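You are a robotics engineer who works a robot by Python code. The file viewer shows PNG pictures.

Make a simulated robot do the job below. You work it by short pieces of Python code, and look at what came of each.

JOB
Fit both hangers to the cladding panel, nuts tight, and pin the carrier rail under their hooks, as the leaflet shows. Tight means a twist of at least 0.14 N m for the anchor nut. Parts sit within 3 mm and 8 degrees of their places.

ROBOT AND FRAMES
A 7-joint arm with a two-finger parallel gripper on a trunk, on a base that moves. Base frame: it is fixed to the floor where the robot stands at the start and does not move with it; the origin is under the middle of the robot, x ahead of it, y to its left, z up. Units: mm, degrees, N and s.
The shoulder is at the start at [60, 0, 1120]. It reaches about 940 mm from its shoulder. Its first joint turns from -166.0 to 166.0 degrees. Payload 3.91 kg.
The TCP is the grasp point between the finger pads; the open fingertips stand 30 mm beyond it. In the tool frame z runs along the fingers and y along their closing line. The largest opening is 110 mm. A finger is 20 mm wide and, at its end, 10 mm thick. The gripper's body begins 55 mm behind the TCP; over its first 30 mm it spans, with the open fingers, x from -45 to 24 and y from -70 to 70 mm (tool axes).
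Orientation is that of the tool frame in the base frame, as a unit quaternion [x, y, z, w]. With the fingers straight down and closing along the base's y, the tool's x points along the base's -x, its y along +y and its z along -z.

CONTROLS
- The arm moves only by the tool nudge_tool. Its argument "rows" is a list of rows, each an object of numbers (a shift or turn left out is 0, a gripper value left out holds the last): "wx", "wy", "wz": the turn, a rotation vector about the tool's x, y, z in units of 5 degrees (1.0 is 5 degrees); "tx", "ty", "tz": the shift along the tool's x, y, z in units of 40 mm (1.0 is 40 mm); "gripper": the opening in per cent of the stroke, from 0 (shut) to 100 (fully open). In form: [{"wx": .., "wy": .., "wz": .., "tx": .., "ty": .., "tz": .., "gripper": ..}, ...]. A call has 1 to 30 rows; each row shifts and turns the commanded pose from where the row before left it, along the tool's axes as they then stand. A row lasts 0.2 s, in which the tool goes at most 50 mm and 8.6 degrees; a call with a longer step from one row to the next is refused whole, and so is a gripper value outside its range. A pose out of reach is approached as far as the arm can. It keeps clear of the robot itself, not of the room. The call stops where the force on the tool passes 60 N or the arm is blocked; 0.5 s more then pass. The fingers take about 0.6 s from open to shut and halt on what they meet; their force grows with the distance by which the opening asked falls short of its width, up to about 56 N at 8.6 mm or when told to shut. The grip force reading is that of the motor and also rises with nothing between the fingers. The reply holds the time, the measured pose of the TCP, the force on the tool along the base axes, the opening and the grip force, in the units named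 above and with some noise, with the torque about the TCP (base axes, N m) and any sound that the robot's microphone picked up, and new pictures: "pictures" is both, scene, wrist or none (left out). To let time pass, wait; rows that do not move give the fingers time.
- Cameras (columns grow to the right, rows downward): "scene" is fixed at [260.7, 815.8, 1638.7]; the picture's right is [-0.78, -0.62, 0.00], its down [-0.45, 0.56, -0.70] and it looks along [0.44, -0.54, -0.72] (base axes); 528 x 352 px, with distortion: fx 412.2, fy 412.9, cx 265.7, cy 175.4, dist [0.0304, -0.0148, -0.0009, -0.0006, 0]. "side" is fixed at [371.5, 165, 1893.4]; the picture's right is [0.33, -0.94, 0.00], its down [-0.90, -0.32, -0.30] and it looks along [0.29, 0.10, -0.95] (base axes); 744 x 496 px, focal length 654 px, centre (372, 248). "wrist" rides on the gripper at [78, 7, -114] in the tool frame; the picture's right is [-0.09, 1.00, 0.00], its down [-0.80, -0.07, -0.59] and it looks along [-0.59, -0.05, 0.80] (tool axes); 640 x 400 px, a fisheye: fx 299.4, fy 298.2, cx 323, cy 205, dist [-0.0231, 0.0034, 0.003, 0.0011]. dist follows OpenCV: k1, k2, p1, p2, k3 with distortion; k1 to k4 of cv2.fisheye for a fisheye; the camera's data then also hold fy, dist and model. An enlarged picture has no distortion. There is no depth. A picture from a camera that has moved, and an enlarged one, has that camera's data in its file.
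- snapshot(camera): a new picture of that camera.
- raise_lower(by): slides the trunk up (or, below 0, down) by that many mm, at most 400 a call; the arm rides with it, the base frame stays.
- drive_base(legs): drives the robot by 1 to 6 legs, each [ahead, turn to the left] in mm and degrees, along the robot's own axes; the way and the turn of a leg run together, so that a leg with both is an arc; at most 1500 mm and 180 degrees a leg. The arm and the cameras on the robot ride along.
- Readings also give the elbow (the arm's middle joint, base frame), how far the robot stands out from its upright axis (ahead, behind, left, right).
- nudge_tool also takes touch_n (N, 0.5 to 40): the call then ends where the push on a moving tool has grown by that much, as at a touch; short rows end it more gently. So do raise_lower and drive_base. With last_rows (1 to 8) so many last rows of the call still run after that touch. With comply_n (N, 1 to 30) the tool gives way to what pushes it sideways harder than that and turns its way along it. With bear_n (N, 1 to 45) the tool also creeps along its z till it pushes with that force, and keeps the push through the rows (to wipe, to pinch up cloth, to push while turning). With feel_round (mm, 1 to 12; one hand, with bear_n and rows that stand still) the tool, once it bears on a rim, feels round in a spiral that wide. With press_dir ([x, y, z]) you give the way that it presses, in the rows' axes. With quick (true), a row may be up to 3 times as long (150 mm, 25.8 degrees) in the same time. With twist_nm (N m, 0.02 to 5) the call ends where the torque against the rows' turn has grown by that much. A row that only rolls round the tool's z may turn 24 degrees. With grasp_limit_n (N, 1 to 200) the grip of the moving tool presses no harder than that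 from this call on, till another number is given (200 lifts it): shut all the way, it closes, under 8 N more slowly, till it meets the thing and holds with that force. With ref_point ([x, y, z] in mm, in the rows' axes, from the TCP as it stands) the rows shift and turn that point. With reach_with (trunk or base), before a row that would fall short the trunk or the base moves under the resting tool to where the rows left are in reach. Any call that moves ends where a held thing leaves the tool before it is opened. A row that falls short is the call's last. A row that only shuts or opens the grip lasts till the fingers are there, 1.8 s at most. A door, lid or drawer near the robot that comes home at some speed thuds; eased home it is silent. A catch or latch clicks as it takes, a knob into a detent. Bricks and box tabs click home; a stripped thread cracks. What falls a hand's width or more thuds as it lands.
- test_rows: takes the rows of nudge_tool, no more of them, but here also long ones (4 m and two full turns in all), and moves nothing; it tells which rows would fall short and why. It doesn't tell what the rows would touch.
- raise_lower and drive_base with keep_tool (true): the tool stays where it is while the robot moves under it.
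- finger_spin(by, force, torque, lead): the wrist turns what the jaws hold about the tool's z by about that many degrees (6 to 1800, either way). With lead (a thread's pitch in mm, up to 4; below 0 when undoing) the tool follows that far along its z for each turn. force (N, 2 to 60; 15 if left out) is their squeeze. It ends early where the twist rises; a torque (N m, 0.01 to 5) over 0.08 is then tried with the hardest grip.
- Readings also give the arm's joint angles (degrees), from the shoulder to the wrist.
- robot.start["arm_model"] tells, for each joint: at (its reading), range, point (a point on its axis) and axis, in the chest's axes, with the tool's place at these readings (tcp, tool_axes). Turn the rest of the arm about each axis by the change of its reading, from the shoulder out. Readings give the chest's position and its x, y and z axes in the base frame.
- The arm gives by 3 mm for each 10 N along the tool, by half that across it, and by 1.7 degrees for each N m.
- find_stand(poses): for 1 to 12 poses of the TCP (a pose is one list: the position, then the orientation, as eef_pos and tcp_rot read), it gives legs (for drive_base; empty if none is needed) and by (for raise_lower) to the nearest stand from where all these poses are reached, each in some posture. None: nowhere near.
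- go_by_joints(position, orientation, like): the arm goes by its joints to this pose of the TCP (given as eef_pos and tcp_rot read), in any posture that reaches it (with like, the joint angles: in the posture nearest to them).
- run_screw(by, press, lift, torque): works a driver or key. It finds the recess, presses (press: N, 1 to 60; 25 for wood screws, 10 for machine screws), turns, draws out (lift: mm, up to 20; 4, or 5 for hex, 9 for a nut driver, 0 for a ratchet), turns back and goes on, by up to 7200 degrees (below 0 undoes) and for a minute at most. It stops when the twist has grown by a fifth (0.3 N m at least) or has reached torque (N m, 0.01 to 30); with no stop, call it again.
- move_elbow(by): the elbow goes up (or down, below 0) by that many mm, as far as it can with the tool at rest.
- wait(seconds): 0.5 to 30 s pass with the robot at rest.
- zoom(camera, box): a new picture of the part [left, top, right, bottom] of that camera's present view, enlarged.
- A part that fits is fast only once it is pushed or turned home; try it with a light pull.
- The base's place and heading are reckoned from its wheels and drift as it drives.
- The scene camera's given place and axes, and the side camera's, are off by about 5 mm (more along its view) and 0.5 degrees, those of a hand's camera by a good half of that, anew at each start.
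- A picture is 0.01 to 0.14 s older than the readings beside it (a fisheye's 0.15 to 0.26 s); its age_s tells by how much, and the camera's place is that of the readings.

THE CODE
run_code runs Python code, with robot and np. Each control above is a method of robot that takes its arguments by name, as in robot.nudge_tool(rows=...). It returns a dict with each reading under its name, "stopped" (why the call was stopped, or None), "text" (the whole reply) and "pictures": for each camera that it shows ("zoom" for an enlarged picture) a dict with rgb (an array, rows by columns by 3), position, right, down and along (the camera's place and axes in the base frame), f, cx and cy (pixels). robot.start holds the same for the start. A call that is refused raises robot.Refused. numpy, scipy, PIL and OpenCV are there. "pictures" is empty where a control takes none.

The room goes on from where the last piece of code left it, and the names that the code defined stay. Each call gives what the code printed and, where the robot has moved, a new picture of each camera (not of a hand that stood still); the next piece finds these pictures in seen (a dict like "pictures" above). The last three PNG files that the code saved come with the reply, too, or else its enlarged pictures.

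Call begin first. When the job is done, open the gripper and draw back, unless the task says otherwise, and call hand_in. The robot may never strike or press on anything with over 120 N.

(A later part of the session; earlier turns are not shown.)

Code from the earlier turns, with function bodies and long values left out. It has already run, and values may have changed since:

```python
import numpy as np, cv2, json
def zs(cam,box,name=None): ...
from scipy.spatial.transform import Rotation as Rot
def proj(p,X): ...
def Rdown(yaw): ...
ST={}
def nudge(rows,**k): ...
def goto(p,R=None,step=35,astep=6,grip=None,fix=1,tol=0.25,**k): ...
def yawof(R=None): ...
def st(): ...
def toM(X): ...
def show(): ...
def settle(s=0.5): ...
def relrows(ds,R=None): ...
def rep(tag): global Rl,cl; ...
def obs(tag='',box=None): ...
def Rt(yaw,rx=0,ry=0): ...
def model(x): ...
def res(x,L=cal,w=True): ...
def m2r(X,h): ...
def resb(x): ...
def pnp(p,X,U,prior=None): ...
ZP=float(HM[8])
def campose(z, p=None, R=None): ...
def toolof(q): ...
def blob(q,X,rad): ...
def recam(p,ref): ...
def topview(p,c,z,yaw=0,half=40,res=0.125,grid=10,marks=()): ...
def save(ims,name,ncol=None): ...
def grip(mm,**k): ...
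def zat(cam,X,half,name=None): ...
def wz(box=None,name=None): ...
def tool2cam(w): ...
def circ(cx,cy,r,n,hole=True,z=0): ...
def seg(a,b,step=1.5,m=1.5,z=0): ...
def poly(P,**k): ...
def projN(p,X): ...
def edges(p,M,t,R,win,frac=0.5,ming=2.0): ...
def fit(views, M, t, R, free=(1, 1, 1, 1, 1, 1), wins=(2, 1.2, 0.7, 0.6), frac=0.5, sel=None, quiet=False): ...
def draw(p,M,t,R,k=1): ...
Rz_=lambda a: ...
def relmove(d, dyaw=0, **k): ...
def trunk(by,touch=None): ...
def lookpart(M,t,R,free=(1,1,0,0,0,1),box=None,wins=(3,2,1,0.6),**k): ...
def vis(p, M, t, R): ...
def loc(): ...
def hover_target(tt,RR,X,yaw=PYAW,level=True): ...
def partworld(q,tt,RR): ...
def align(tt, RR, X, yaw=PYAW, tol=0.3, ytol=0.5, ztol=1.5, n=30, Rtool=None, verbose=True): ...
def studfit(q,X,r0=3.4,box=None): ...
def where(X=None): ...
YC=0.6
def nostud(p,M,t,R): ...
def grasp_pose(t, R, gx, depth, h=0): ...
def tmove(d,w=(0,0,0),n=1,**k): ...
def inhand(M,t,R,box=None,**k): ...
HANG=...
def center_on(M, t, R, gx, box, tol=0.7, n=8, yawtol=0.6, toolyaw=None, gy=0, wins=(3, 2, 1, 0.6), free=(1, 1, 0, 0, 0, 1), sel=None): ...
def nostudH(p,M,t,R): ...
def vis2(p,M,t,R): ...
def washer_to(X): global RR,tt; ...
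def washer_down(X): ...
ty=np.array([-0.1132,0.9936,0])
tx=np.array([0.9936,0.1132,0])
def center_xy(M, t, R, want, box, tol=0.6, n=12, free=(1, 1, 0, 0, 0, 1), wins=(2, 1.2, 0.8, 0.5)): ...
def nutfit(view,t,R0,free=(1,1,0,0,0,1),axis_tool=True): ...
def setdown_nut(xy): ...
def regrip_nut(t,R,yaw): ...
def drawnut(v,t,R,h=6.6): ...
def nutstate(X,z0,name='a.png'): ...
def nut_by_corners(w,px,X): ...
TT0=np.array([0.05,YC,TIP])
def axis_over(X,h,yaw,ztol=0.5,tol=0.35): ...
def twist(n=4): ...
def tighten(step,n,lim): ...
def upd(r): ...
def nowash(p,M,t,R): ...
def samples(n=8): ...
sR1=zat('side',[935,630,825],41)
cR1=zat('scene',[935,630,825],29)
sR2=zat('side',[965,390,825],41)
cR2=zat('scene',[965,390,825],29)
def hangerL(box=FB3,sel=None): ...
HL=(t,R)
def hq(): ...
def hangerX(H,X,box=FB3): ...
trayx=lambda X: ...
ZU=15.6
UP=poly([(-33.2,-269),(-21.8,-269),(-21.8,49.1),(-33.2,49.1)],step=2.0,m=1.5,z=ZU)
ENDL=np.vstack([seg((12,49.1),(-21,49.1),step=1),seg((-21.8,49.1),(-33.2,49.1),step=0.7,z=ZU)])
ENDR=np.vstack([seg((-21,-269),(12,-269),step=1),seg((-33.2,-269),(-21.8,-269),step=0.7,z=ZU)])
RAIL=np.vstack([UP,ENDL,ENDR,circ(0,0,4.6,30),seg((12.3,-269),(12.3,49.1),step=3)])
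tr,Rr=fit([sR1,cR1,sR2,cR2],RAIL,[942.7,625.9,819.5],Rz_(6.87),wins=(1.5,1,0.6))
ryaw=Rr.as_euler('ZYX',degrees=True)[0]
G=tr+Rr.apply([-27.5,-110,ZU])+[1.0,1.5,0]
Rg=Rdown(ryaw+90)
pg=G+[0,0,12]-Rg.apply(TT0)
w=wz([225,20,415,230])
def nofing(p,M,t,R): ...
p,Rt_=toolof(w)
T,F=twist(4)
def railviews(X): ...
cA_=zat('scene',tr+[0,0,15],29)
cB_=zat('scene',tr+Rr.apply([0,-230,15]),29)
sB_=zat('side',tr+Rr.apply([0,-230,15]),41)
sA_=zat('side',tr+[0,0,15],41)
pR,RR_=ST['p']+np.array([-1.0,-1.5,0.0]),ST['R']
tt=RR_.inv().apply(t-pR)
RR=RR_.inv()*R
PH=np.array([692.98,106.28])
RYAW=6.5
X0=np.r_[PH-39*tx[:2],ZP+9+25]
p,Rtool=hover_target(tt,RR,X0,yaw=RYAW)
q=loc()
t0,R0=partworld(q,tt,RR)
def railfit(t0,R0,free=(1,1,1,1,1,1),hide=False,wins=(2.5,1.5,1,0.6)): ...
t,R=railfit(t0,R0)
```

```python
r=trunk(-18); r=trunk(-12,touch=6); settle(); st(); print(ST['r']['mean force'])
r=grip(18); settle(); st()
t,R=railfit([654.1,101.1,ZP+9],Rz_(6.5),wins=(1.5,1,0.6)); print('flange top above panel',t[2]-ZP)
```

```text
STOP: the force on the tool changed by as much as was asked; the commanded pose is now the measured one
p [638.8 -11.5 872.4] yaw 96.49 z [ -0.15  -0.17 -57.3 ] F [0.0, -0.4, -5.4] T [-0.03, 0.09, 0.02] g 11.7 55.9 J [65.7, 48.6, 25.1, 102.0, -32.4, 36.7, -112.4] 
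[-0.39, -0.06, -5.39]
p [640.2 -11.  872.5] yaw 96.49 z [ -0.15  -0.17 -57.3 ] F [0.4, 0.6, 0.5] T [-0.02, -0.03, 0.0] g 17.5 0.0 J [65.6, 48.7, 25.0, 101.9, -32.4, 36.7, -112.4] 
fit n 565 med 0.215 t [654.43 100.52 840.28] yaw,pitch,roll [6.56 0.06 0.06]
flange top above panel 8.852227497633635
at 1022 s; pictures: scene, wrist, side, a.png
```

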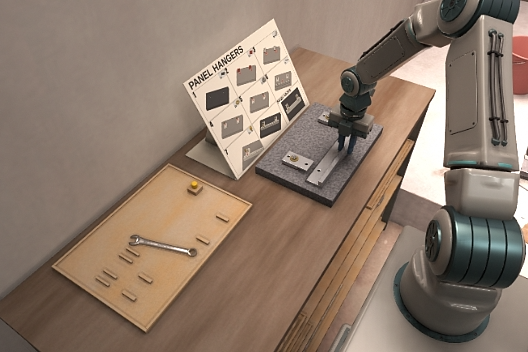

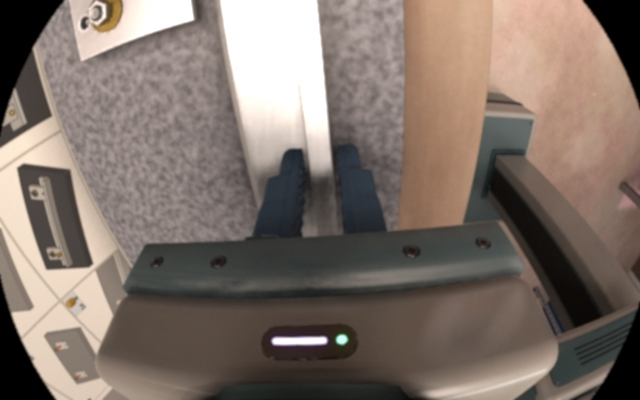

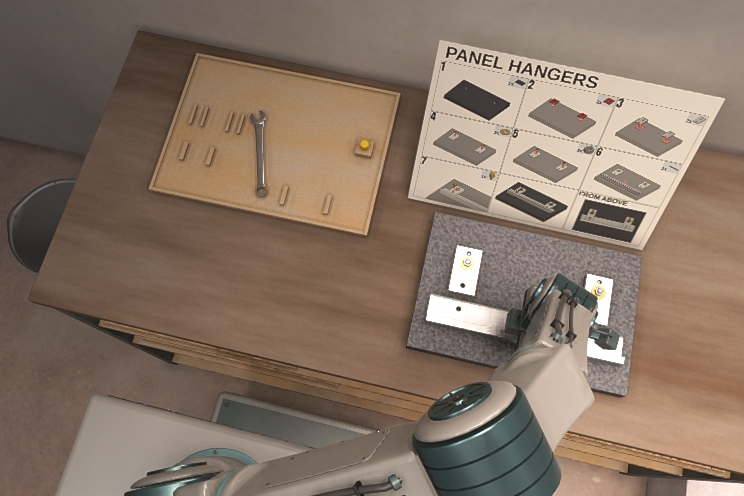

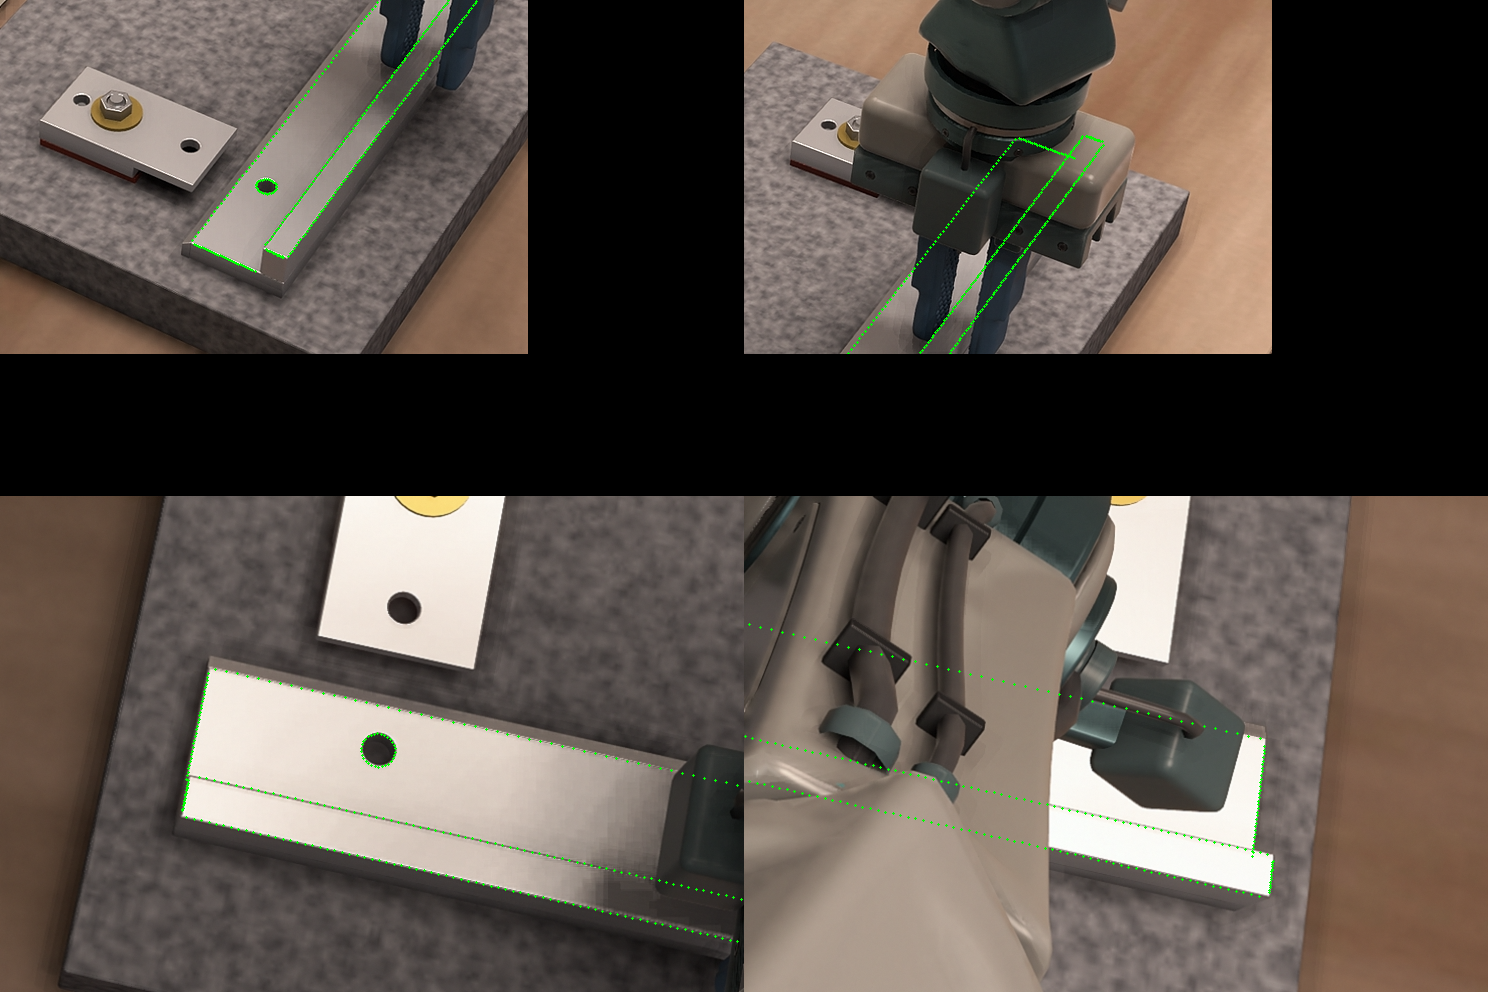

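```python
ZF=ZP+9.0
def sideL(): return zat('side',np.r_[PH-15*tx[:2],ZF],41)
def sideR(): return zat('side',np.r_[PH-15*tx[:2]-225*ty[:2],ZF],41)
def hid(p,M,t,R):
    ok=((M[:,1]>-50)|(M[:,1]<-215))&~((M[:,2]==0)&(M[:,0]<-9))
    return ok&~((M[:,2]==0)&(((M[:,1]<30)&(M[:,1]>-60))|((M[:,1]<-190)&(M[:,1]>-262))))
def railpose(t0,yaw0=6.55):
    a,b=sideL(),sideR()
    t,R=fit([a,b],RAIL,np.r_[t0[:2],ZF],Rz_(yaw0),free=(1,1,0,0,0,1),wins=(2.5,1.5,1,0.6),sel=hid,quiet=True)
    tl,_=fit([a],RAIL,t,R,free=(1,1,0,0,0,0),wins=(1,0.6),sel=hid,quiet=True)
    return a,b,tl,R
a,b,tl,R=railpose(t)
th,_=fit([a],circ(0,0,4.5,40),tl,R,free=(1,1,0,0,0,0),wins=(1,0.6),frac=0.8)
tph,_=fit([a],circ(0,0,4.5,40),np.r_[PH,846.3],R,free=(1,1,0,0,0,0),wins=(1,0.6),frac=0.8)
DH=th-tl; print('rail',tl,R.as_euler('ZYX',degrees=True)[0],'hole minus model',DH,'hook hole (side cam)',tph)
PHs=tph.copy()
def railerr():
    global tl,R
    settle(); a,b,tl,R=railpose(tl); e=PHs-(tl+DH); e[2]=0
    print('to go',np.array([e@tx,e@ty]),'yaw %.2f'%R.as_euler('ZYX',degrees=True)[0],'F',ST['r']['mean force'],'T',ST['r']['wrist_torque']); return e,a,b
r=grip(0,grasp_limit_n=200); e,a,b=railerr()
d=e-tx*(e@tx)+tx*18
r=nudge(relrows([d/4]*4),touch_n=12); tl=tl+d; e,a,b=railerr()
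save([draw(a,RAIL,tl,R),draw(b,RAIL,tl,R),zat('scene',np.r_[PH,ZF],25)['rgb']],'a.png',2)
```

```text
fit n 40 med 0.067 t [654.79 100.47 840.43] yaw,pitch,roll [6.62 0.   0.  ]
fit n 40 med 0.051 t [693.13 105.92 846.3 ] yaw,pitch,roll [6.62 0.   0.  ]
rail [654.06 100.44 840.43] 6.6209359192452695 hole minus model [0.74 0.03 0.  ] hook hole (side cam) [693.13 105.92 846.3 ]
to go [38.71  1.07] yaw 6.62 F [0.04, 0.23, 0.16] T [0.05, -0.03, 0.02]
to go [21.96 -1.04] yaw 6.57 F [-1.53, -0.22, 1.1] T [0.22, 0.01, 0.09]
at 1025 s; pictures: scene, wrist, side, a.png
```

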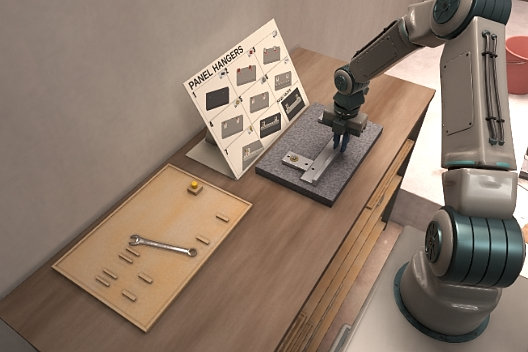

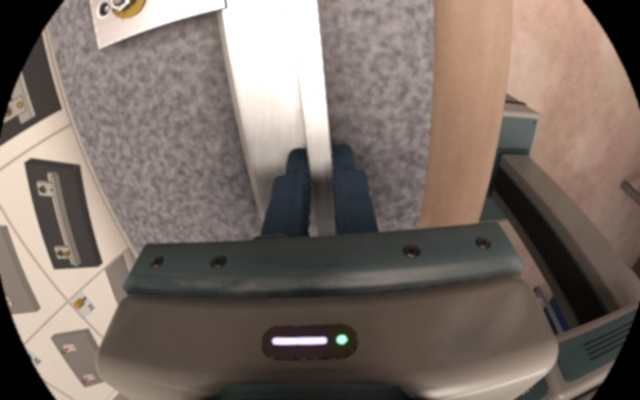

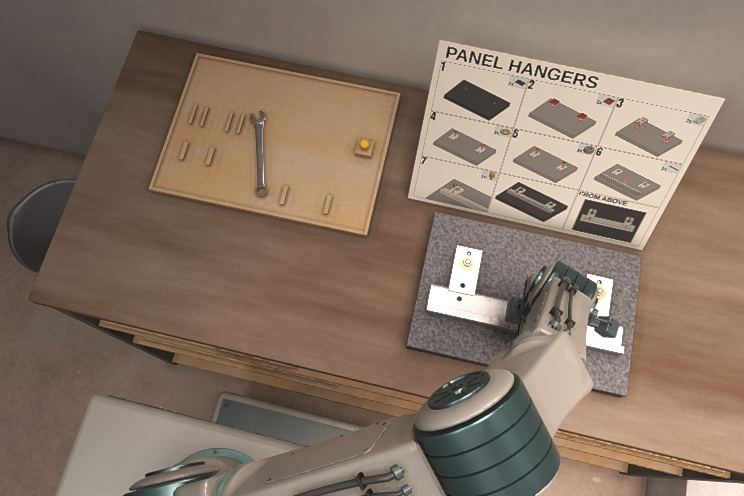

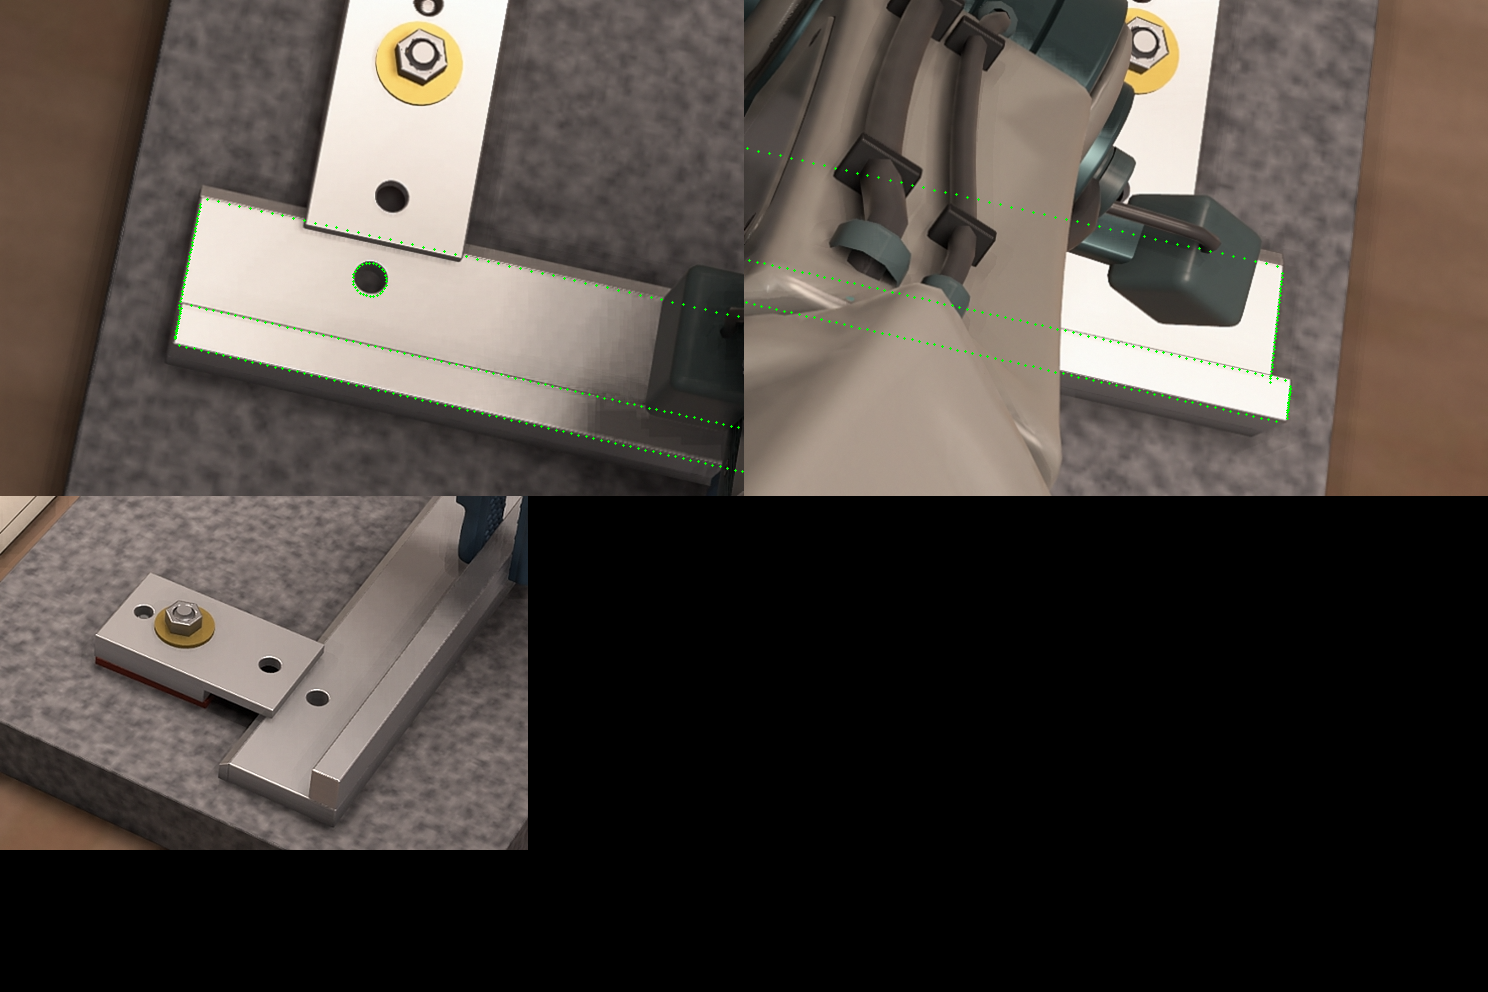

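```python
th,_=fit([a],circ(0,0,4.5,40),tl+DH,R,free=(1,1,0,0,0,0),wins=(1,0.6),frac=0.8); print(th-tl)
d=e-tx*3.0
r=nudge(relrows([d/4]*4),touch_n=12); tl=tl+d; e,a,b=railerr()
if not r['stopped']:
    d=e.copy(); r=nudge(relrows([d/2]*2),touch_n=10); tl=tl+d; e,a,b=railerr()
save([draw(a,RAIL,tl,R),draw(b,RAIL,tl,R),zat('scene',np.r_[PH,ZF],25)['rgb'],topview(a,PHs,846.3,6.5,half=12,res=0.05,grid=5)],'a.png',2)
```

```text
fit n 40 med 0.060 t [671.15 104.43 840.43] yaw,pitch,roll [6.57 0.   0.  ]
[ 0.69 -0.02  0.  ]
to go [2.66 0.15] yaw 6.54 F [-1.75, -0.06, 0.97] T [-0.2, -0.03, -0.11]
NEW {'stopped in row 2': "the force on the tool changed by as much as was asked; the commanded pose now lies on the row's line, as far along as the tool got"}
STOP: stopped in row 2: the force on the tool changed by as much as was asked; the commanded pose now lies on the row's line, as far along as the tool got
to go [0.22 0.74] yaw 6.73 F [-0.63, 0.36, 0.61] T [-0.59, -0.09, -0.14]
at 1028 s; pictures: scene, wrist, side, a.png
```

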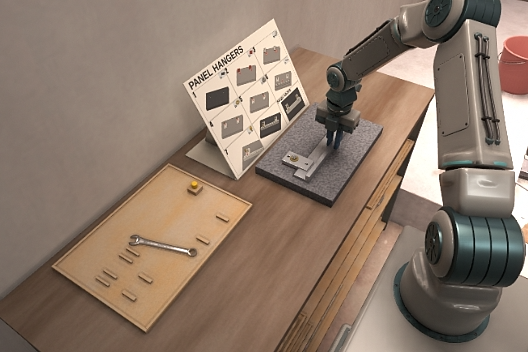

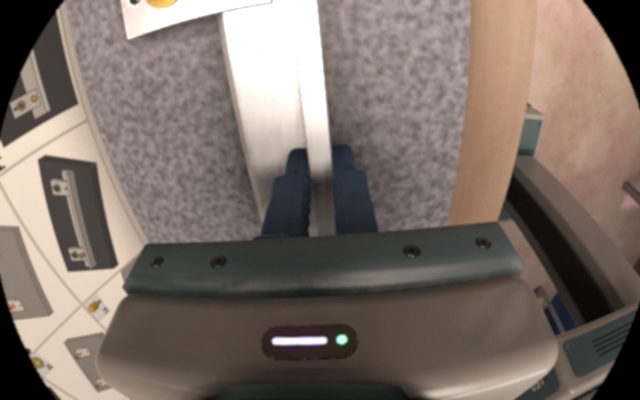

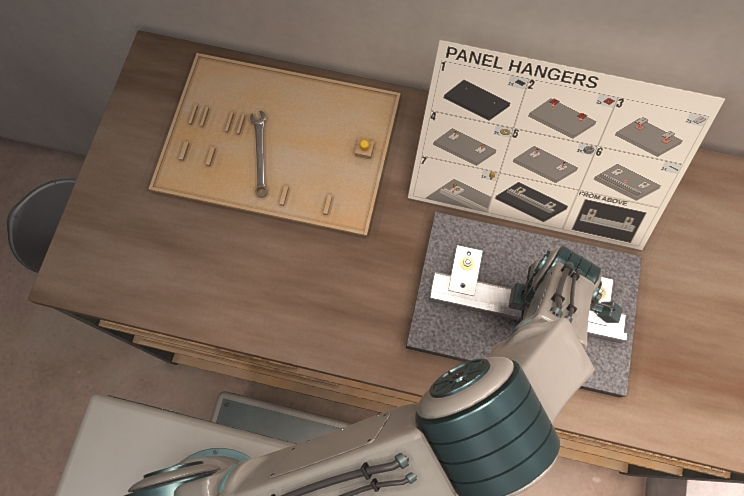

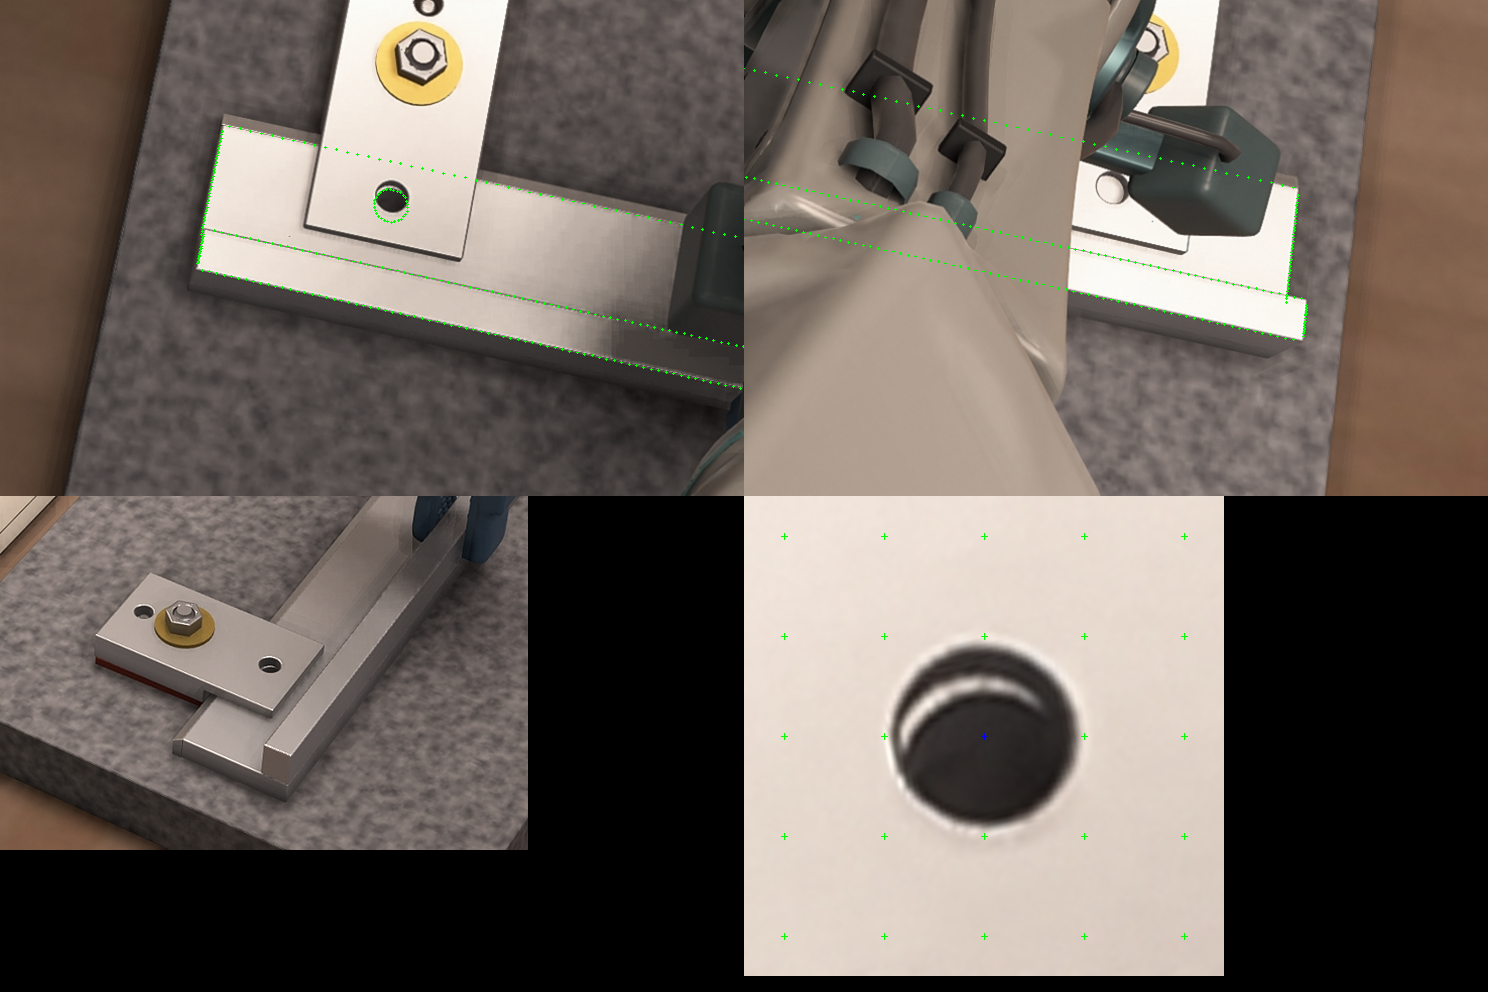

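```python
r=grip(18); e,a,b=railerr(); r=grip(0,grasp_limit_n=200); e,a,b=railerr()
hist=[];cum=0.
for i in range(14):
    if abs(e@ty)<0.25 and e@tx<0.45: break
    hist.append(e@ty+cum); dy=np.mean(hist[-5:])-cum; cum+=dy
    dx=0.3 if e@tx>0.45 and ST['r']['mean force'][0]>-3 else 0.0
    r=nudge(relrows([-1.5*tx+dy*ty,(1.5+dx)*tx])); e,a,b=railerr()
r=grip(20); e,a,b=railerr()
save([draw(a,RAIL,tl,R),topview(a,PHs,846.3,6.5,half=12,res=0.05,grid=5)],'a.png',2)
```

```text
to go [0.26 0.74] yaw 6.73 F [0.12, -0.12, 0.44] T [0.01, 0.01, 0.01]
to go [0.27 0.74] yaw 6.73 F [-0.38, 0.33, -0.12] T [-0.03, 0.05, -0.02]
to go [0.68 0.49] yaw 6.80 F [1.13, -1.62, 0.65] T [0.23, 0.15, 0.12]
to go [ 0.68 -0.07] yaw 6.70 F [-1.72, -0.83, 0.64] T [0.21, 0.03, 0.15]
to go [-0.4   0.19] yaw 6.66 F [-1.83, 0.22, 0.73] T [-0.19, -0.02, -0.12]
to go [-0.41  0.23] yaw 6.60 F [-0.35, 0.19, -0.06] T [0.03, 0.0, -0.01]
at 1036 s; pictures: scene, wrist, side, a.png
```

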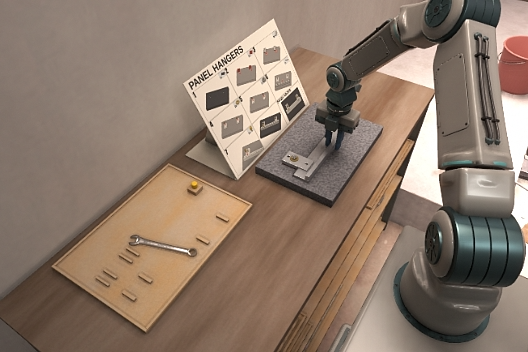

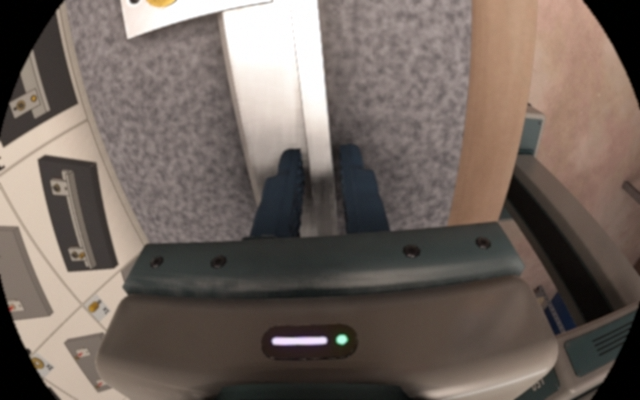

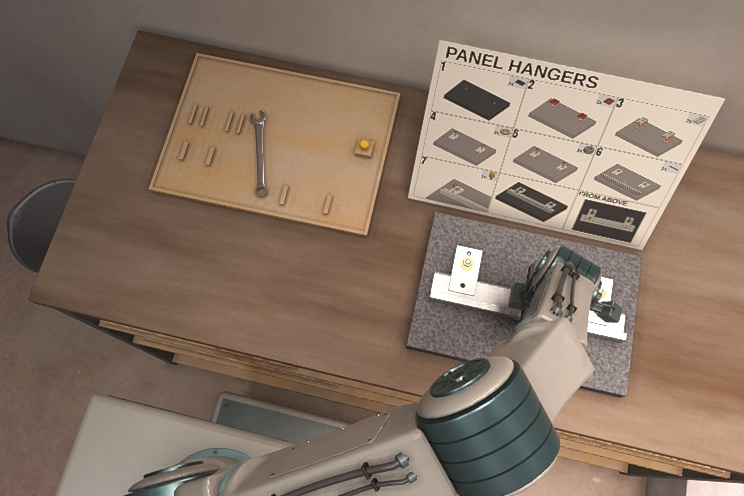

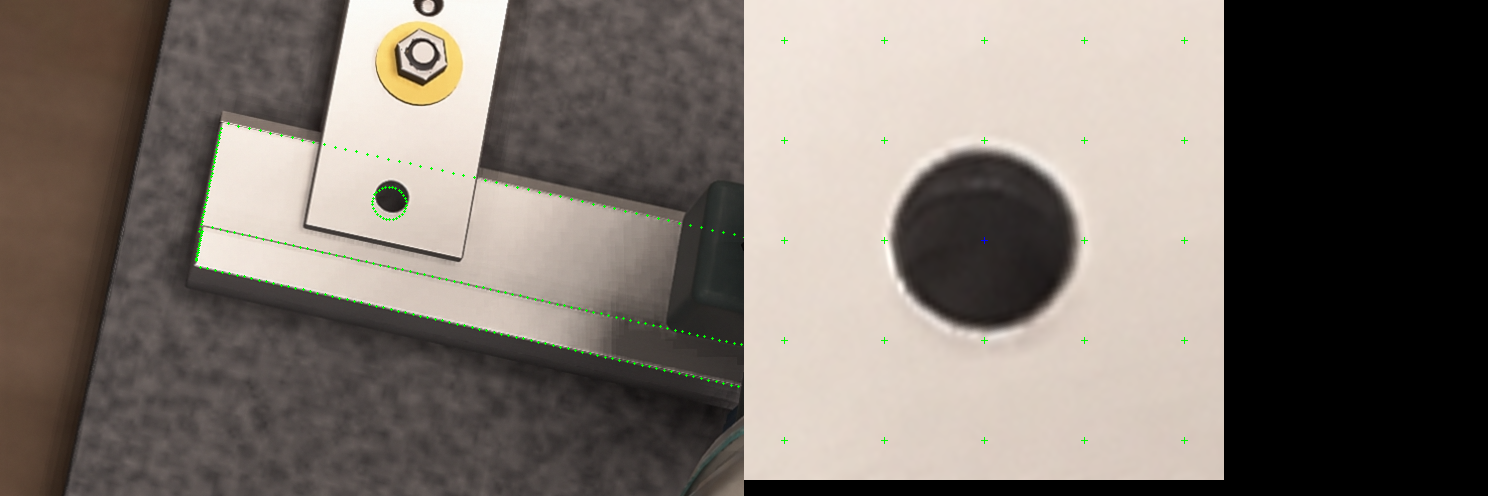

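```python
r=trunk(28); print(ST['r']['trunk travel left (down, up)']); r=goto(ST['p']+[0,0,40],fix=0)
if ST['r']['trunk travel left (down, up)'][1]<30: r=trunk(-25)
r=goto([740,108,915],Rdown(6.5),fix=0,grip=30)
r=goto([755,113,905],Rdown(6.5),fix=0)
q=loc(); u=proj(campose(robot.snapshot(camera='wrist')['pictures']['wrist']),np.r_[PH,846.3])
wh=recam(zs('wrist',[u[0]-30,max(0,u[1]-30),u[0]+30,max(0,u[1]-30)+60]),q)
tph2,_=fit([wh],circ(0,0,4.55,40),np.r_[PH,846.3],Rz_(0),free=(1,1,0,0,0,0),wins=(1,0.6))
w=recam(zs('wrist',[220,0,420,200]),q); t,R=fit([w],HANG,HL[0],HL[1],wins=(1,0.6),sel=nowash); print(t+R.apply([-39,0,0]))
sPN=zat('side',[886,347,830],41); cPN=zat('scene',[886,347,830],29)
save([topview(wh,tph2,846.3,6.5,half=10,res=0.04,grid=5),topview(sPN,(886.1,346.8),839.5,6.5,half=20,res=0.08,grid=5),topview(cPN,(886.1,346.8),839.5,6.5,half=20,res=0.08,grid=5)],'a.png')
print(q['position'])
```

```text
[-587.0, 23.0]
fit n 40 med 0.088 t [693.17 106.41 846.3 ] yaw,pitch,roll [0. 0. 0.]
fit n 182 med 0.047 t [731.72 110.88 846.23] yaw,pitch,roll [ 6.83 -0.64  0.28]
[693.   106.24 845.79]
[ 676.91  111.58 1021.94]
at 1043 s; pictures: scene, wrist, side, a.png
```

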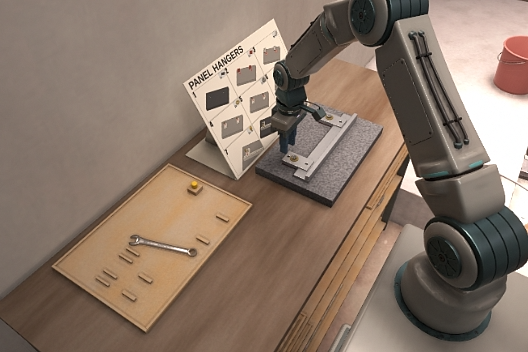

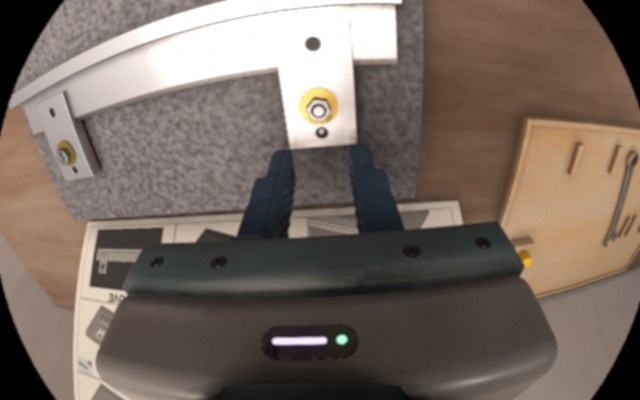

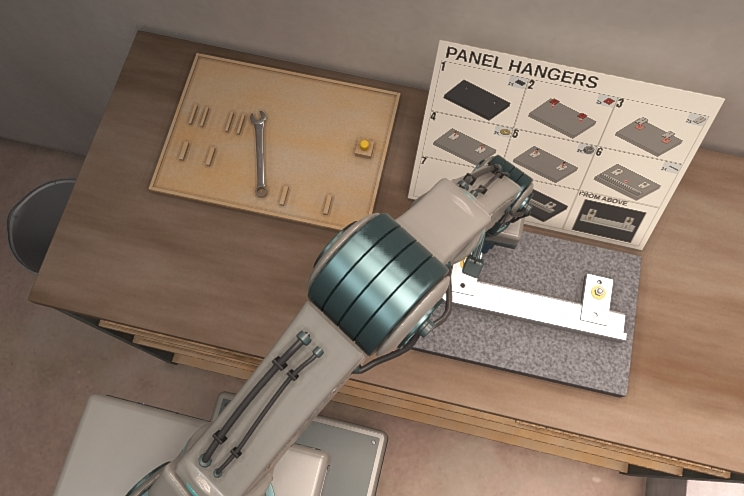

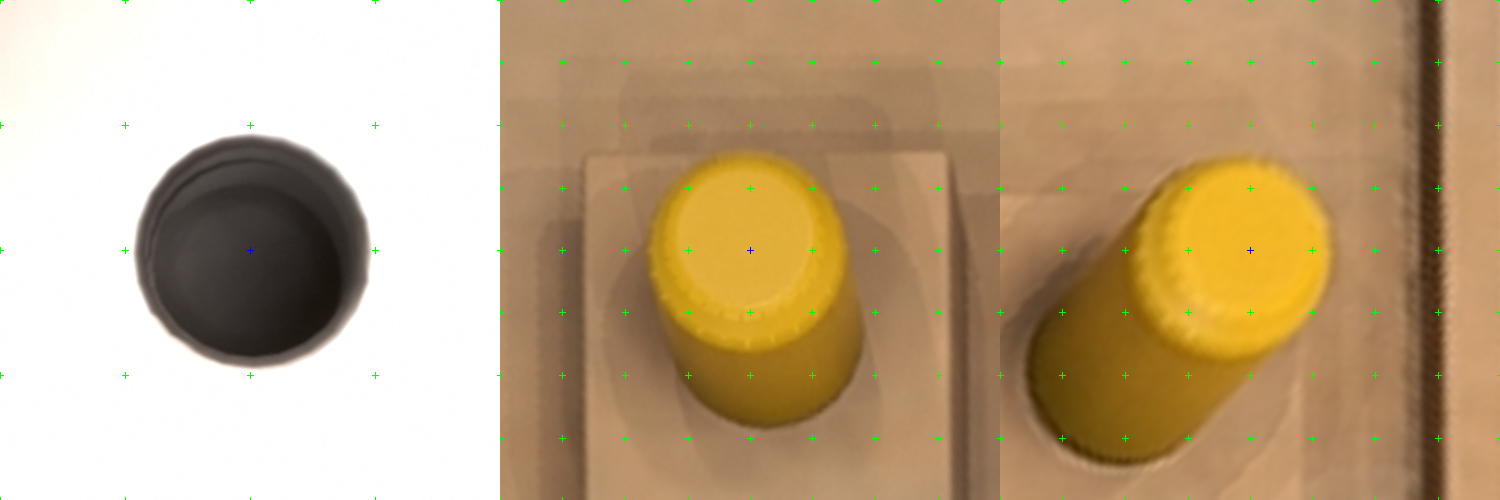

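```python
PINT=circ(0,0,5.6,48,False)
tp_,_=fit([sPN,cPN],PINT,[886.3,347,840.6],Rz_(0),free=(1,1,1,0,0,0),wins=(1.2,0.8,0.5),frac=0.6)
r=goto([745,113,945],fix=0)
r=goto([750,400,945],Rdown(-30),fix=0,grip=27)
r=goto([880,365,940],Rdown(-83.5),fix=0)
tpc=np.array([tp_[0]+0.8,tp_[1]+1.0,840.7])
Rg=Rdown(-83.5); pg=tpc+[0,0,8]-Rg.apply(TT0)
r=goto(pg+[0,0,20],Rg,fix=0); r=goto(pg,Rg,fix=0); settle(); st()
w=wz([280,110,370,200]); t,R=fit([w],PINT,tpc,Rz_(0),free=(1,1,0,0,0,0),wins=(2,1.2,0.8,0.5),frac=0.6)
p,Rt_=toolof(w); print(Rt_.inv().apply(t-p))
save([draw(w,PINT,t,R),draw(sPN,PINT,tp_,R),zat('scene',tpc,25)['rgb']],'a.png')
```

```text
fit n 96 med 0.191 t [887.4  347.4  839.38] yaw,pitch,roll [0. 0. 0.]
p [888.2 347.  875.5] yaw -83.51 z [  0.18  -0.31 -57.3 ] F [-0.2, -0.6, -0.7] T [-0.01, -0.02, -0.05] g 26.8 0.1 J [-4.8, 60.2, -16.1, 71.2, 17.6, 50.7, 74.4] 
fit n 48 med 0.292 t [888.2  348.64 840.7 ] yaw,pitch,roll [0. 0. 0.]
[ 1.31  0.16 35.15]
at 1051 s; pictures: scene, wrist, side
```

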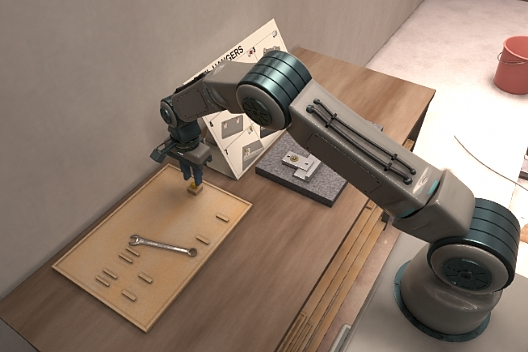

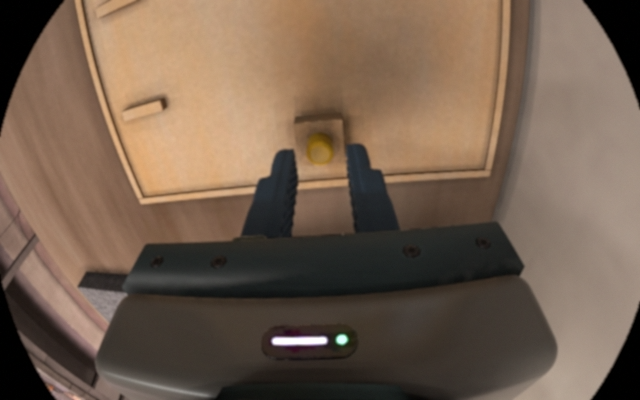

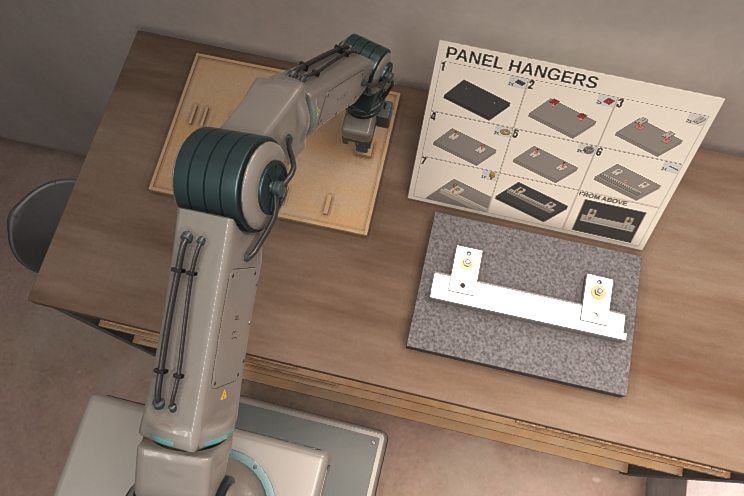

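```python
settle(); w=wz([280,110,370,200])
save([draw(w,PINT,t,R),zat('scene',tpc,25)['rgb']],'b.png')
```

```text
at 1051 s; pictures: scene, wrist, side, b.png
```

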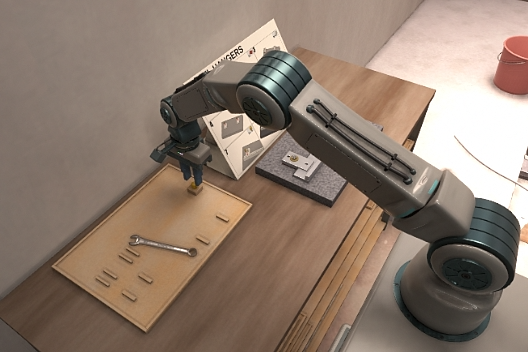

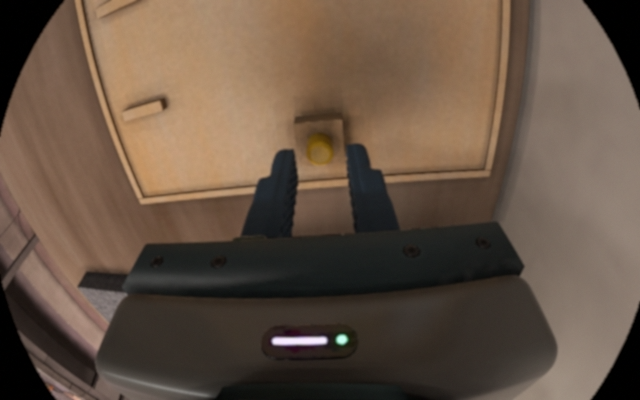

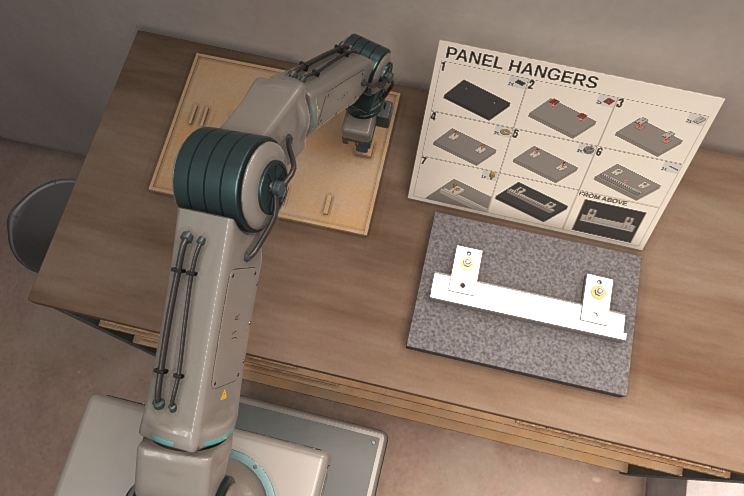

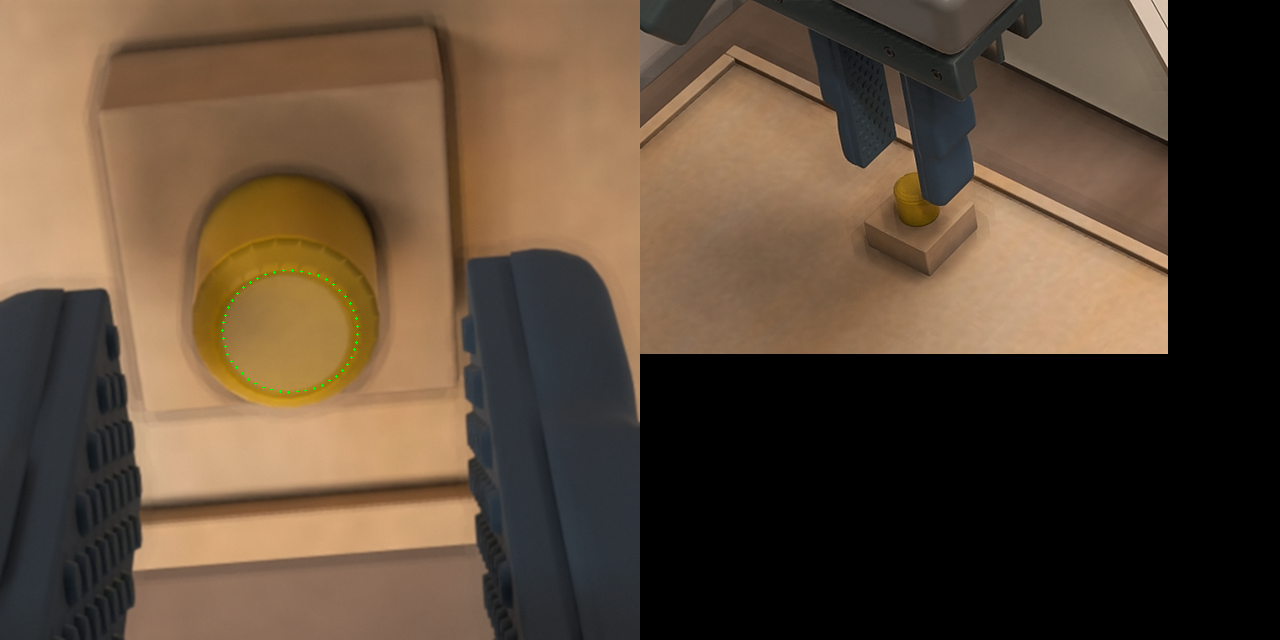

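```python
r=trunk(-15); r=trunk(-12,touch=3); st()
r=grip(0,grasp_limit_n=25); settle(); st()
a=tool2cam(zs('wrist',[290,130,355,195]))
r=trunk(24,touch=8); settle(); st(); print(ST['r']['mean force'])
wt=tool2cam(zs('wrist',[290,130,355,195]))
save([a['rgb'],wt['rgb']],'a.png')
c=zat('scene',ST['p']-[0,0,28],29); s_=zat('side',ST['p']-[0,0,28],41)
save([cv2.resize(c['rgb'],None,fx=1.5,fy=1.5,interpolation=cv2.INTER_CUBIC),s_['rgb']],'b.png')
```

```text
STOP: the force on the tool changed by as much as was asked; the commanded pose is now the measured one
p [888.6 348.9 854. ] yaw -83.51 z [  0.18  -0.31 -57.3 ] F [-0.5, -0.2, 2.4] T [0.0, 0.04, 0.0] g 26.8 0.0 J [-4.4, 60.2, -15.4, 71.2, 16.8, 50.6, 74.9] 
p [888.5 349.1 854. ] yaw -83.51 z [  0.02  -0.32 -57.3 ] F [0.0, 0.0, 0.2] T [-0.01, 0.0, 0.02] g 14.8 20.9 J [-4.4, 60.2, -15.4, 71.2, 16.8, 50.7, 74.9] 
p [889.6 348.4 876.7] yaw -83.51 z [  0.18  -0.31 -57.3 ] F [0.4, -0.5, 0.5] T [-0.01, -0.02, 0.0] g 14.8 21.1 J [-4.4, 60.0, -15.3, 71.1, 16.7, 50.9, 75.0] 
[-0.05, -0.54, -0.1]
at 1058 s; pictures: scene, wrist, side, a.png, b.png
```

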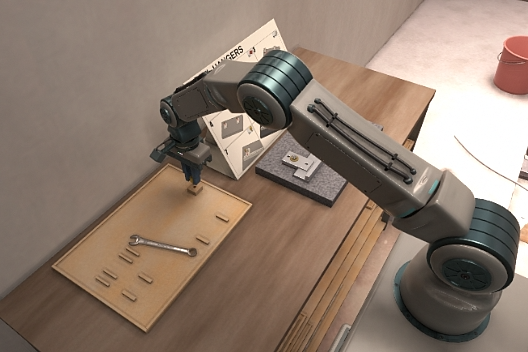

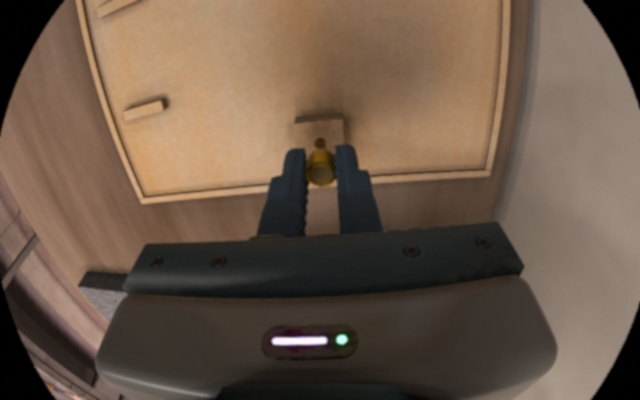

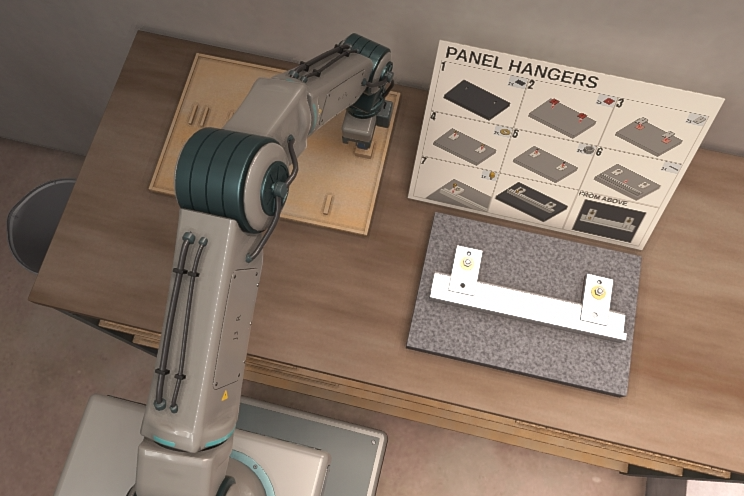

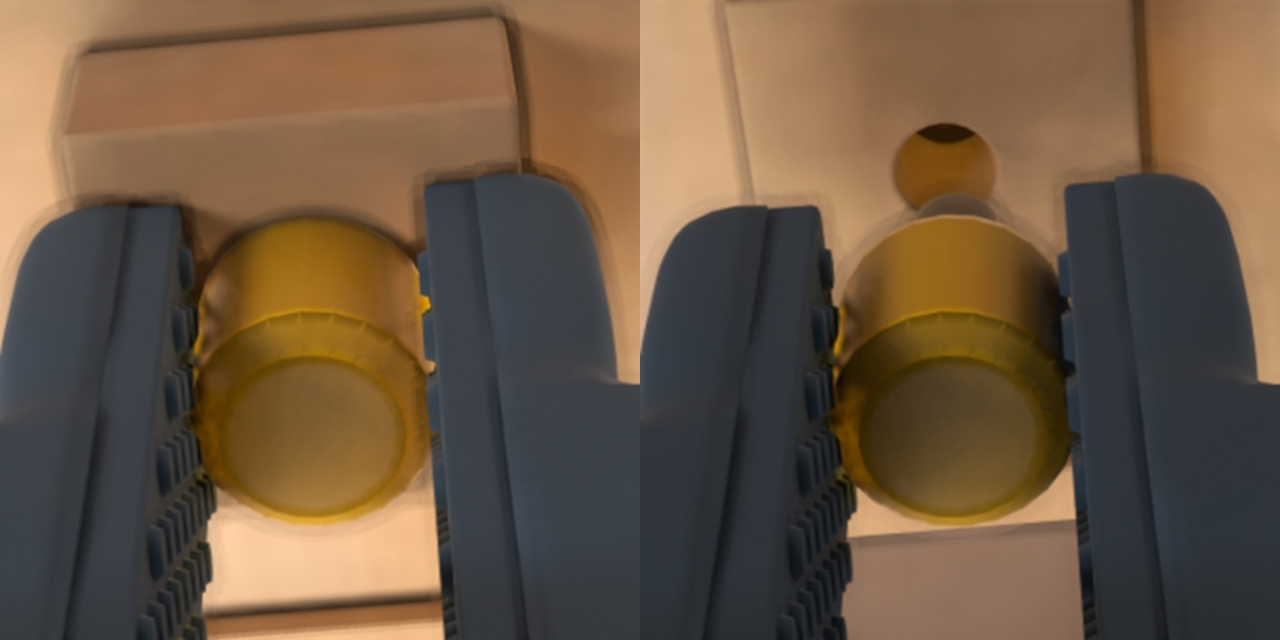

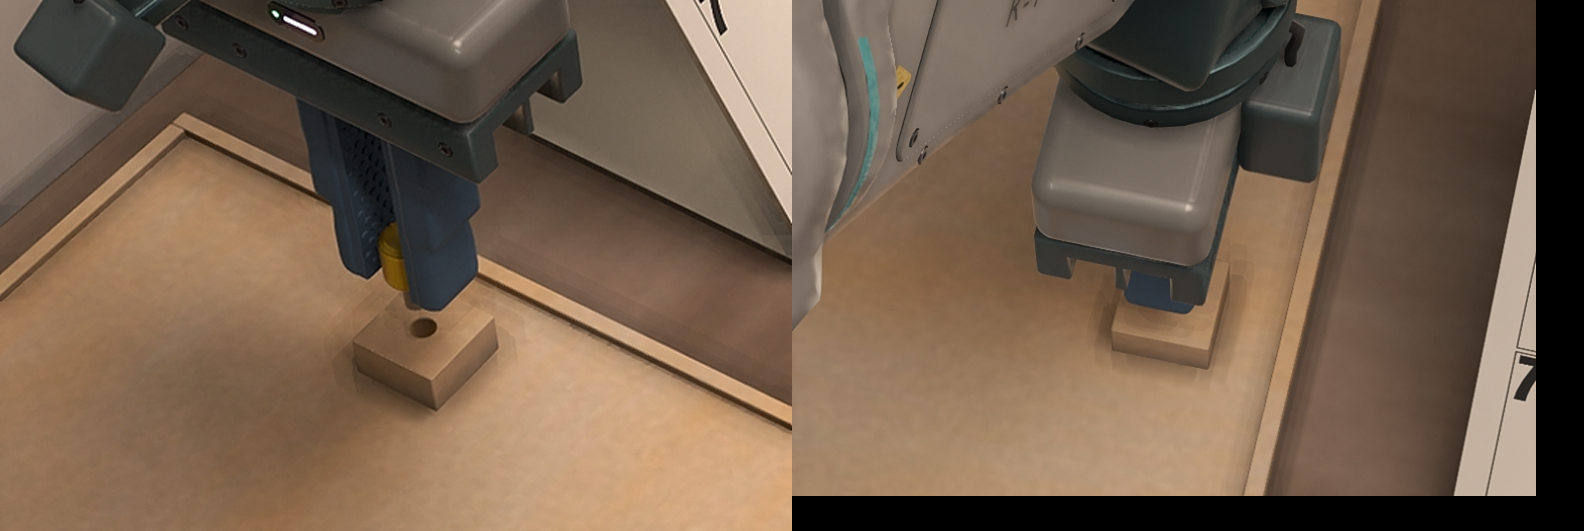

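```python
settle()
wt=tool2cam(zs('wrist',[270,110,375,215]))
im=wt['rgb'].copy()
print(im.shape)
ims=[]
for x in [0,]:
    M=np.vstack([circ(x,YC,8,60,z=29),circ(x,YC,5.4,40,z=13),circ(x,YC,8,60,z=16),circ(x,YC,3.75,30,z=41.5)])
    ims.append(draw(wt,M,np.zeros(3),Rot.identity(),k=1))
save([im]+ims,'a.png')
```

```text
(640, 640, 3)
at 1058 s; pictures: scene, wrist, side, a.png
```

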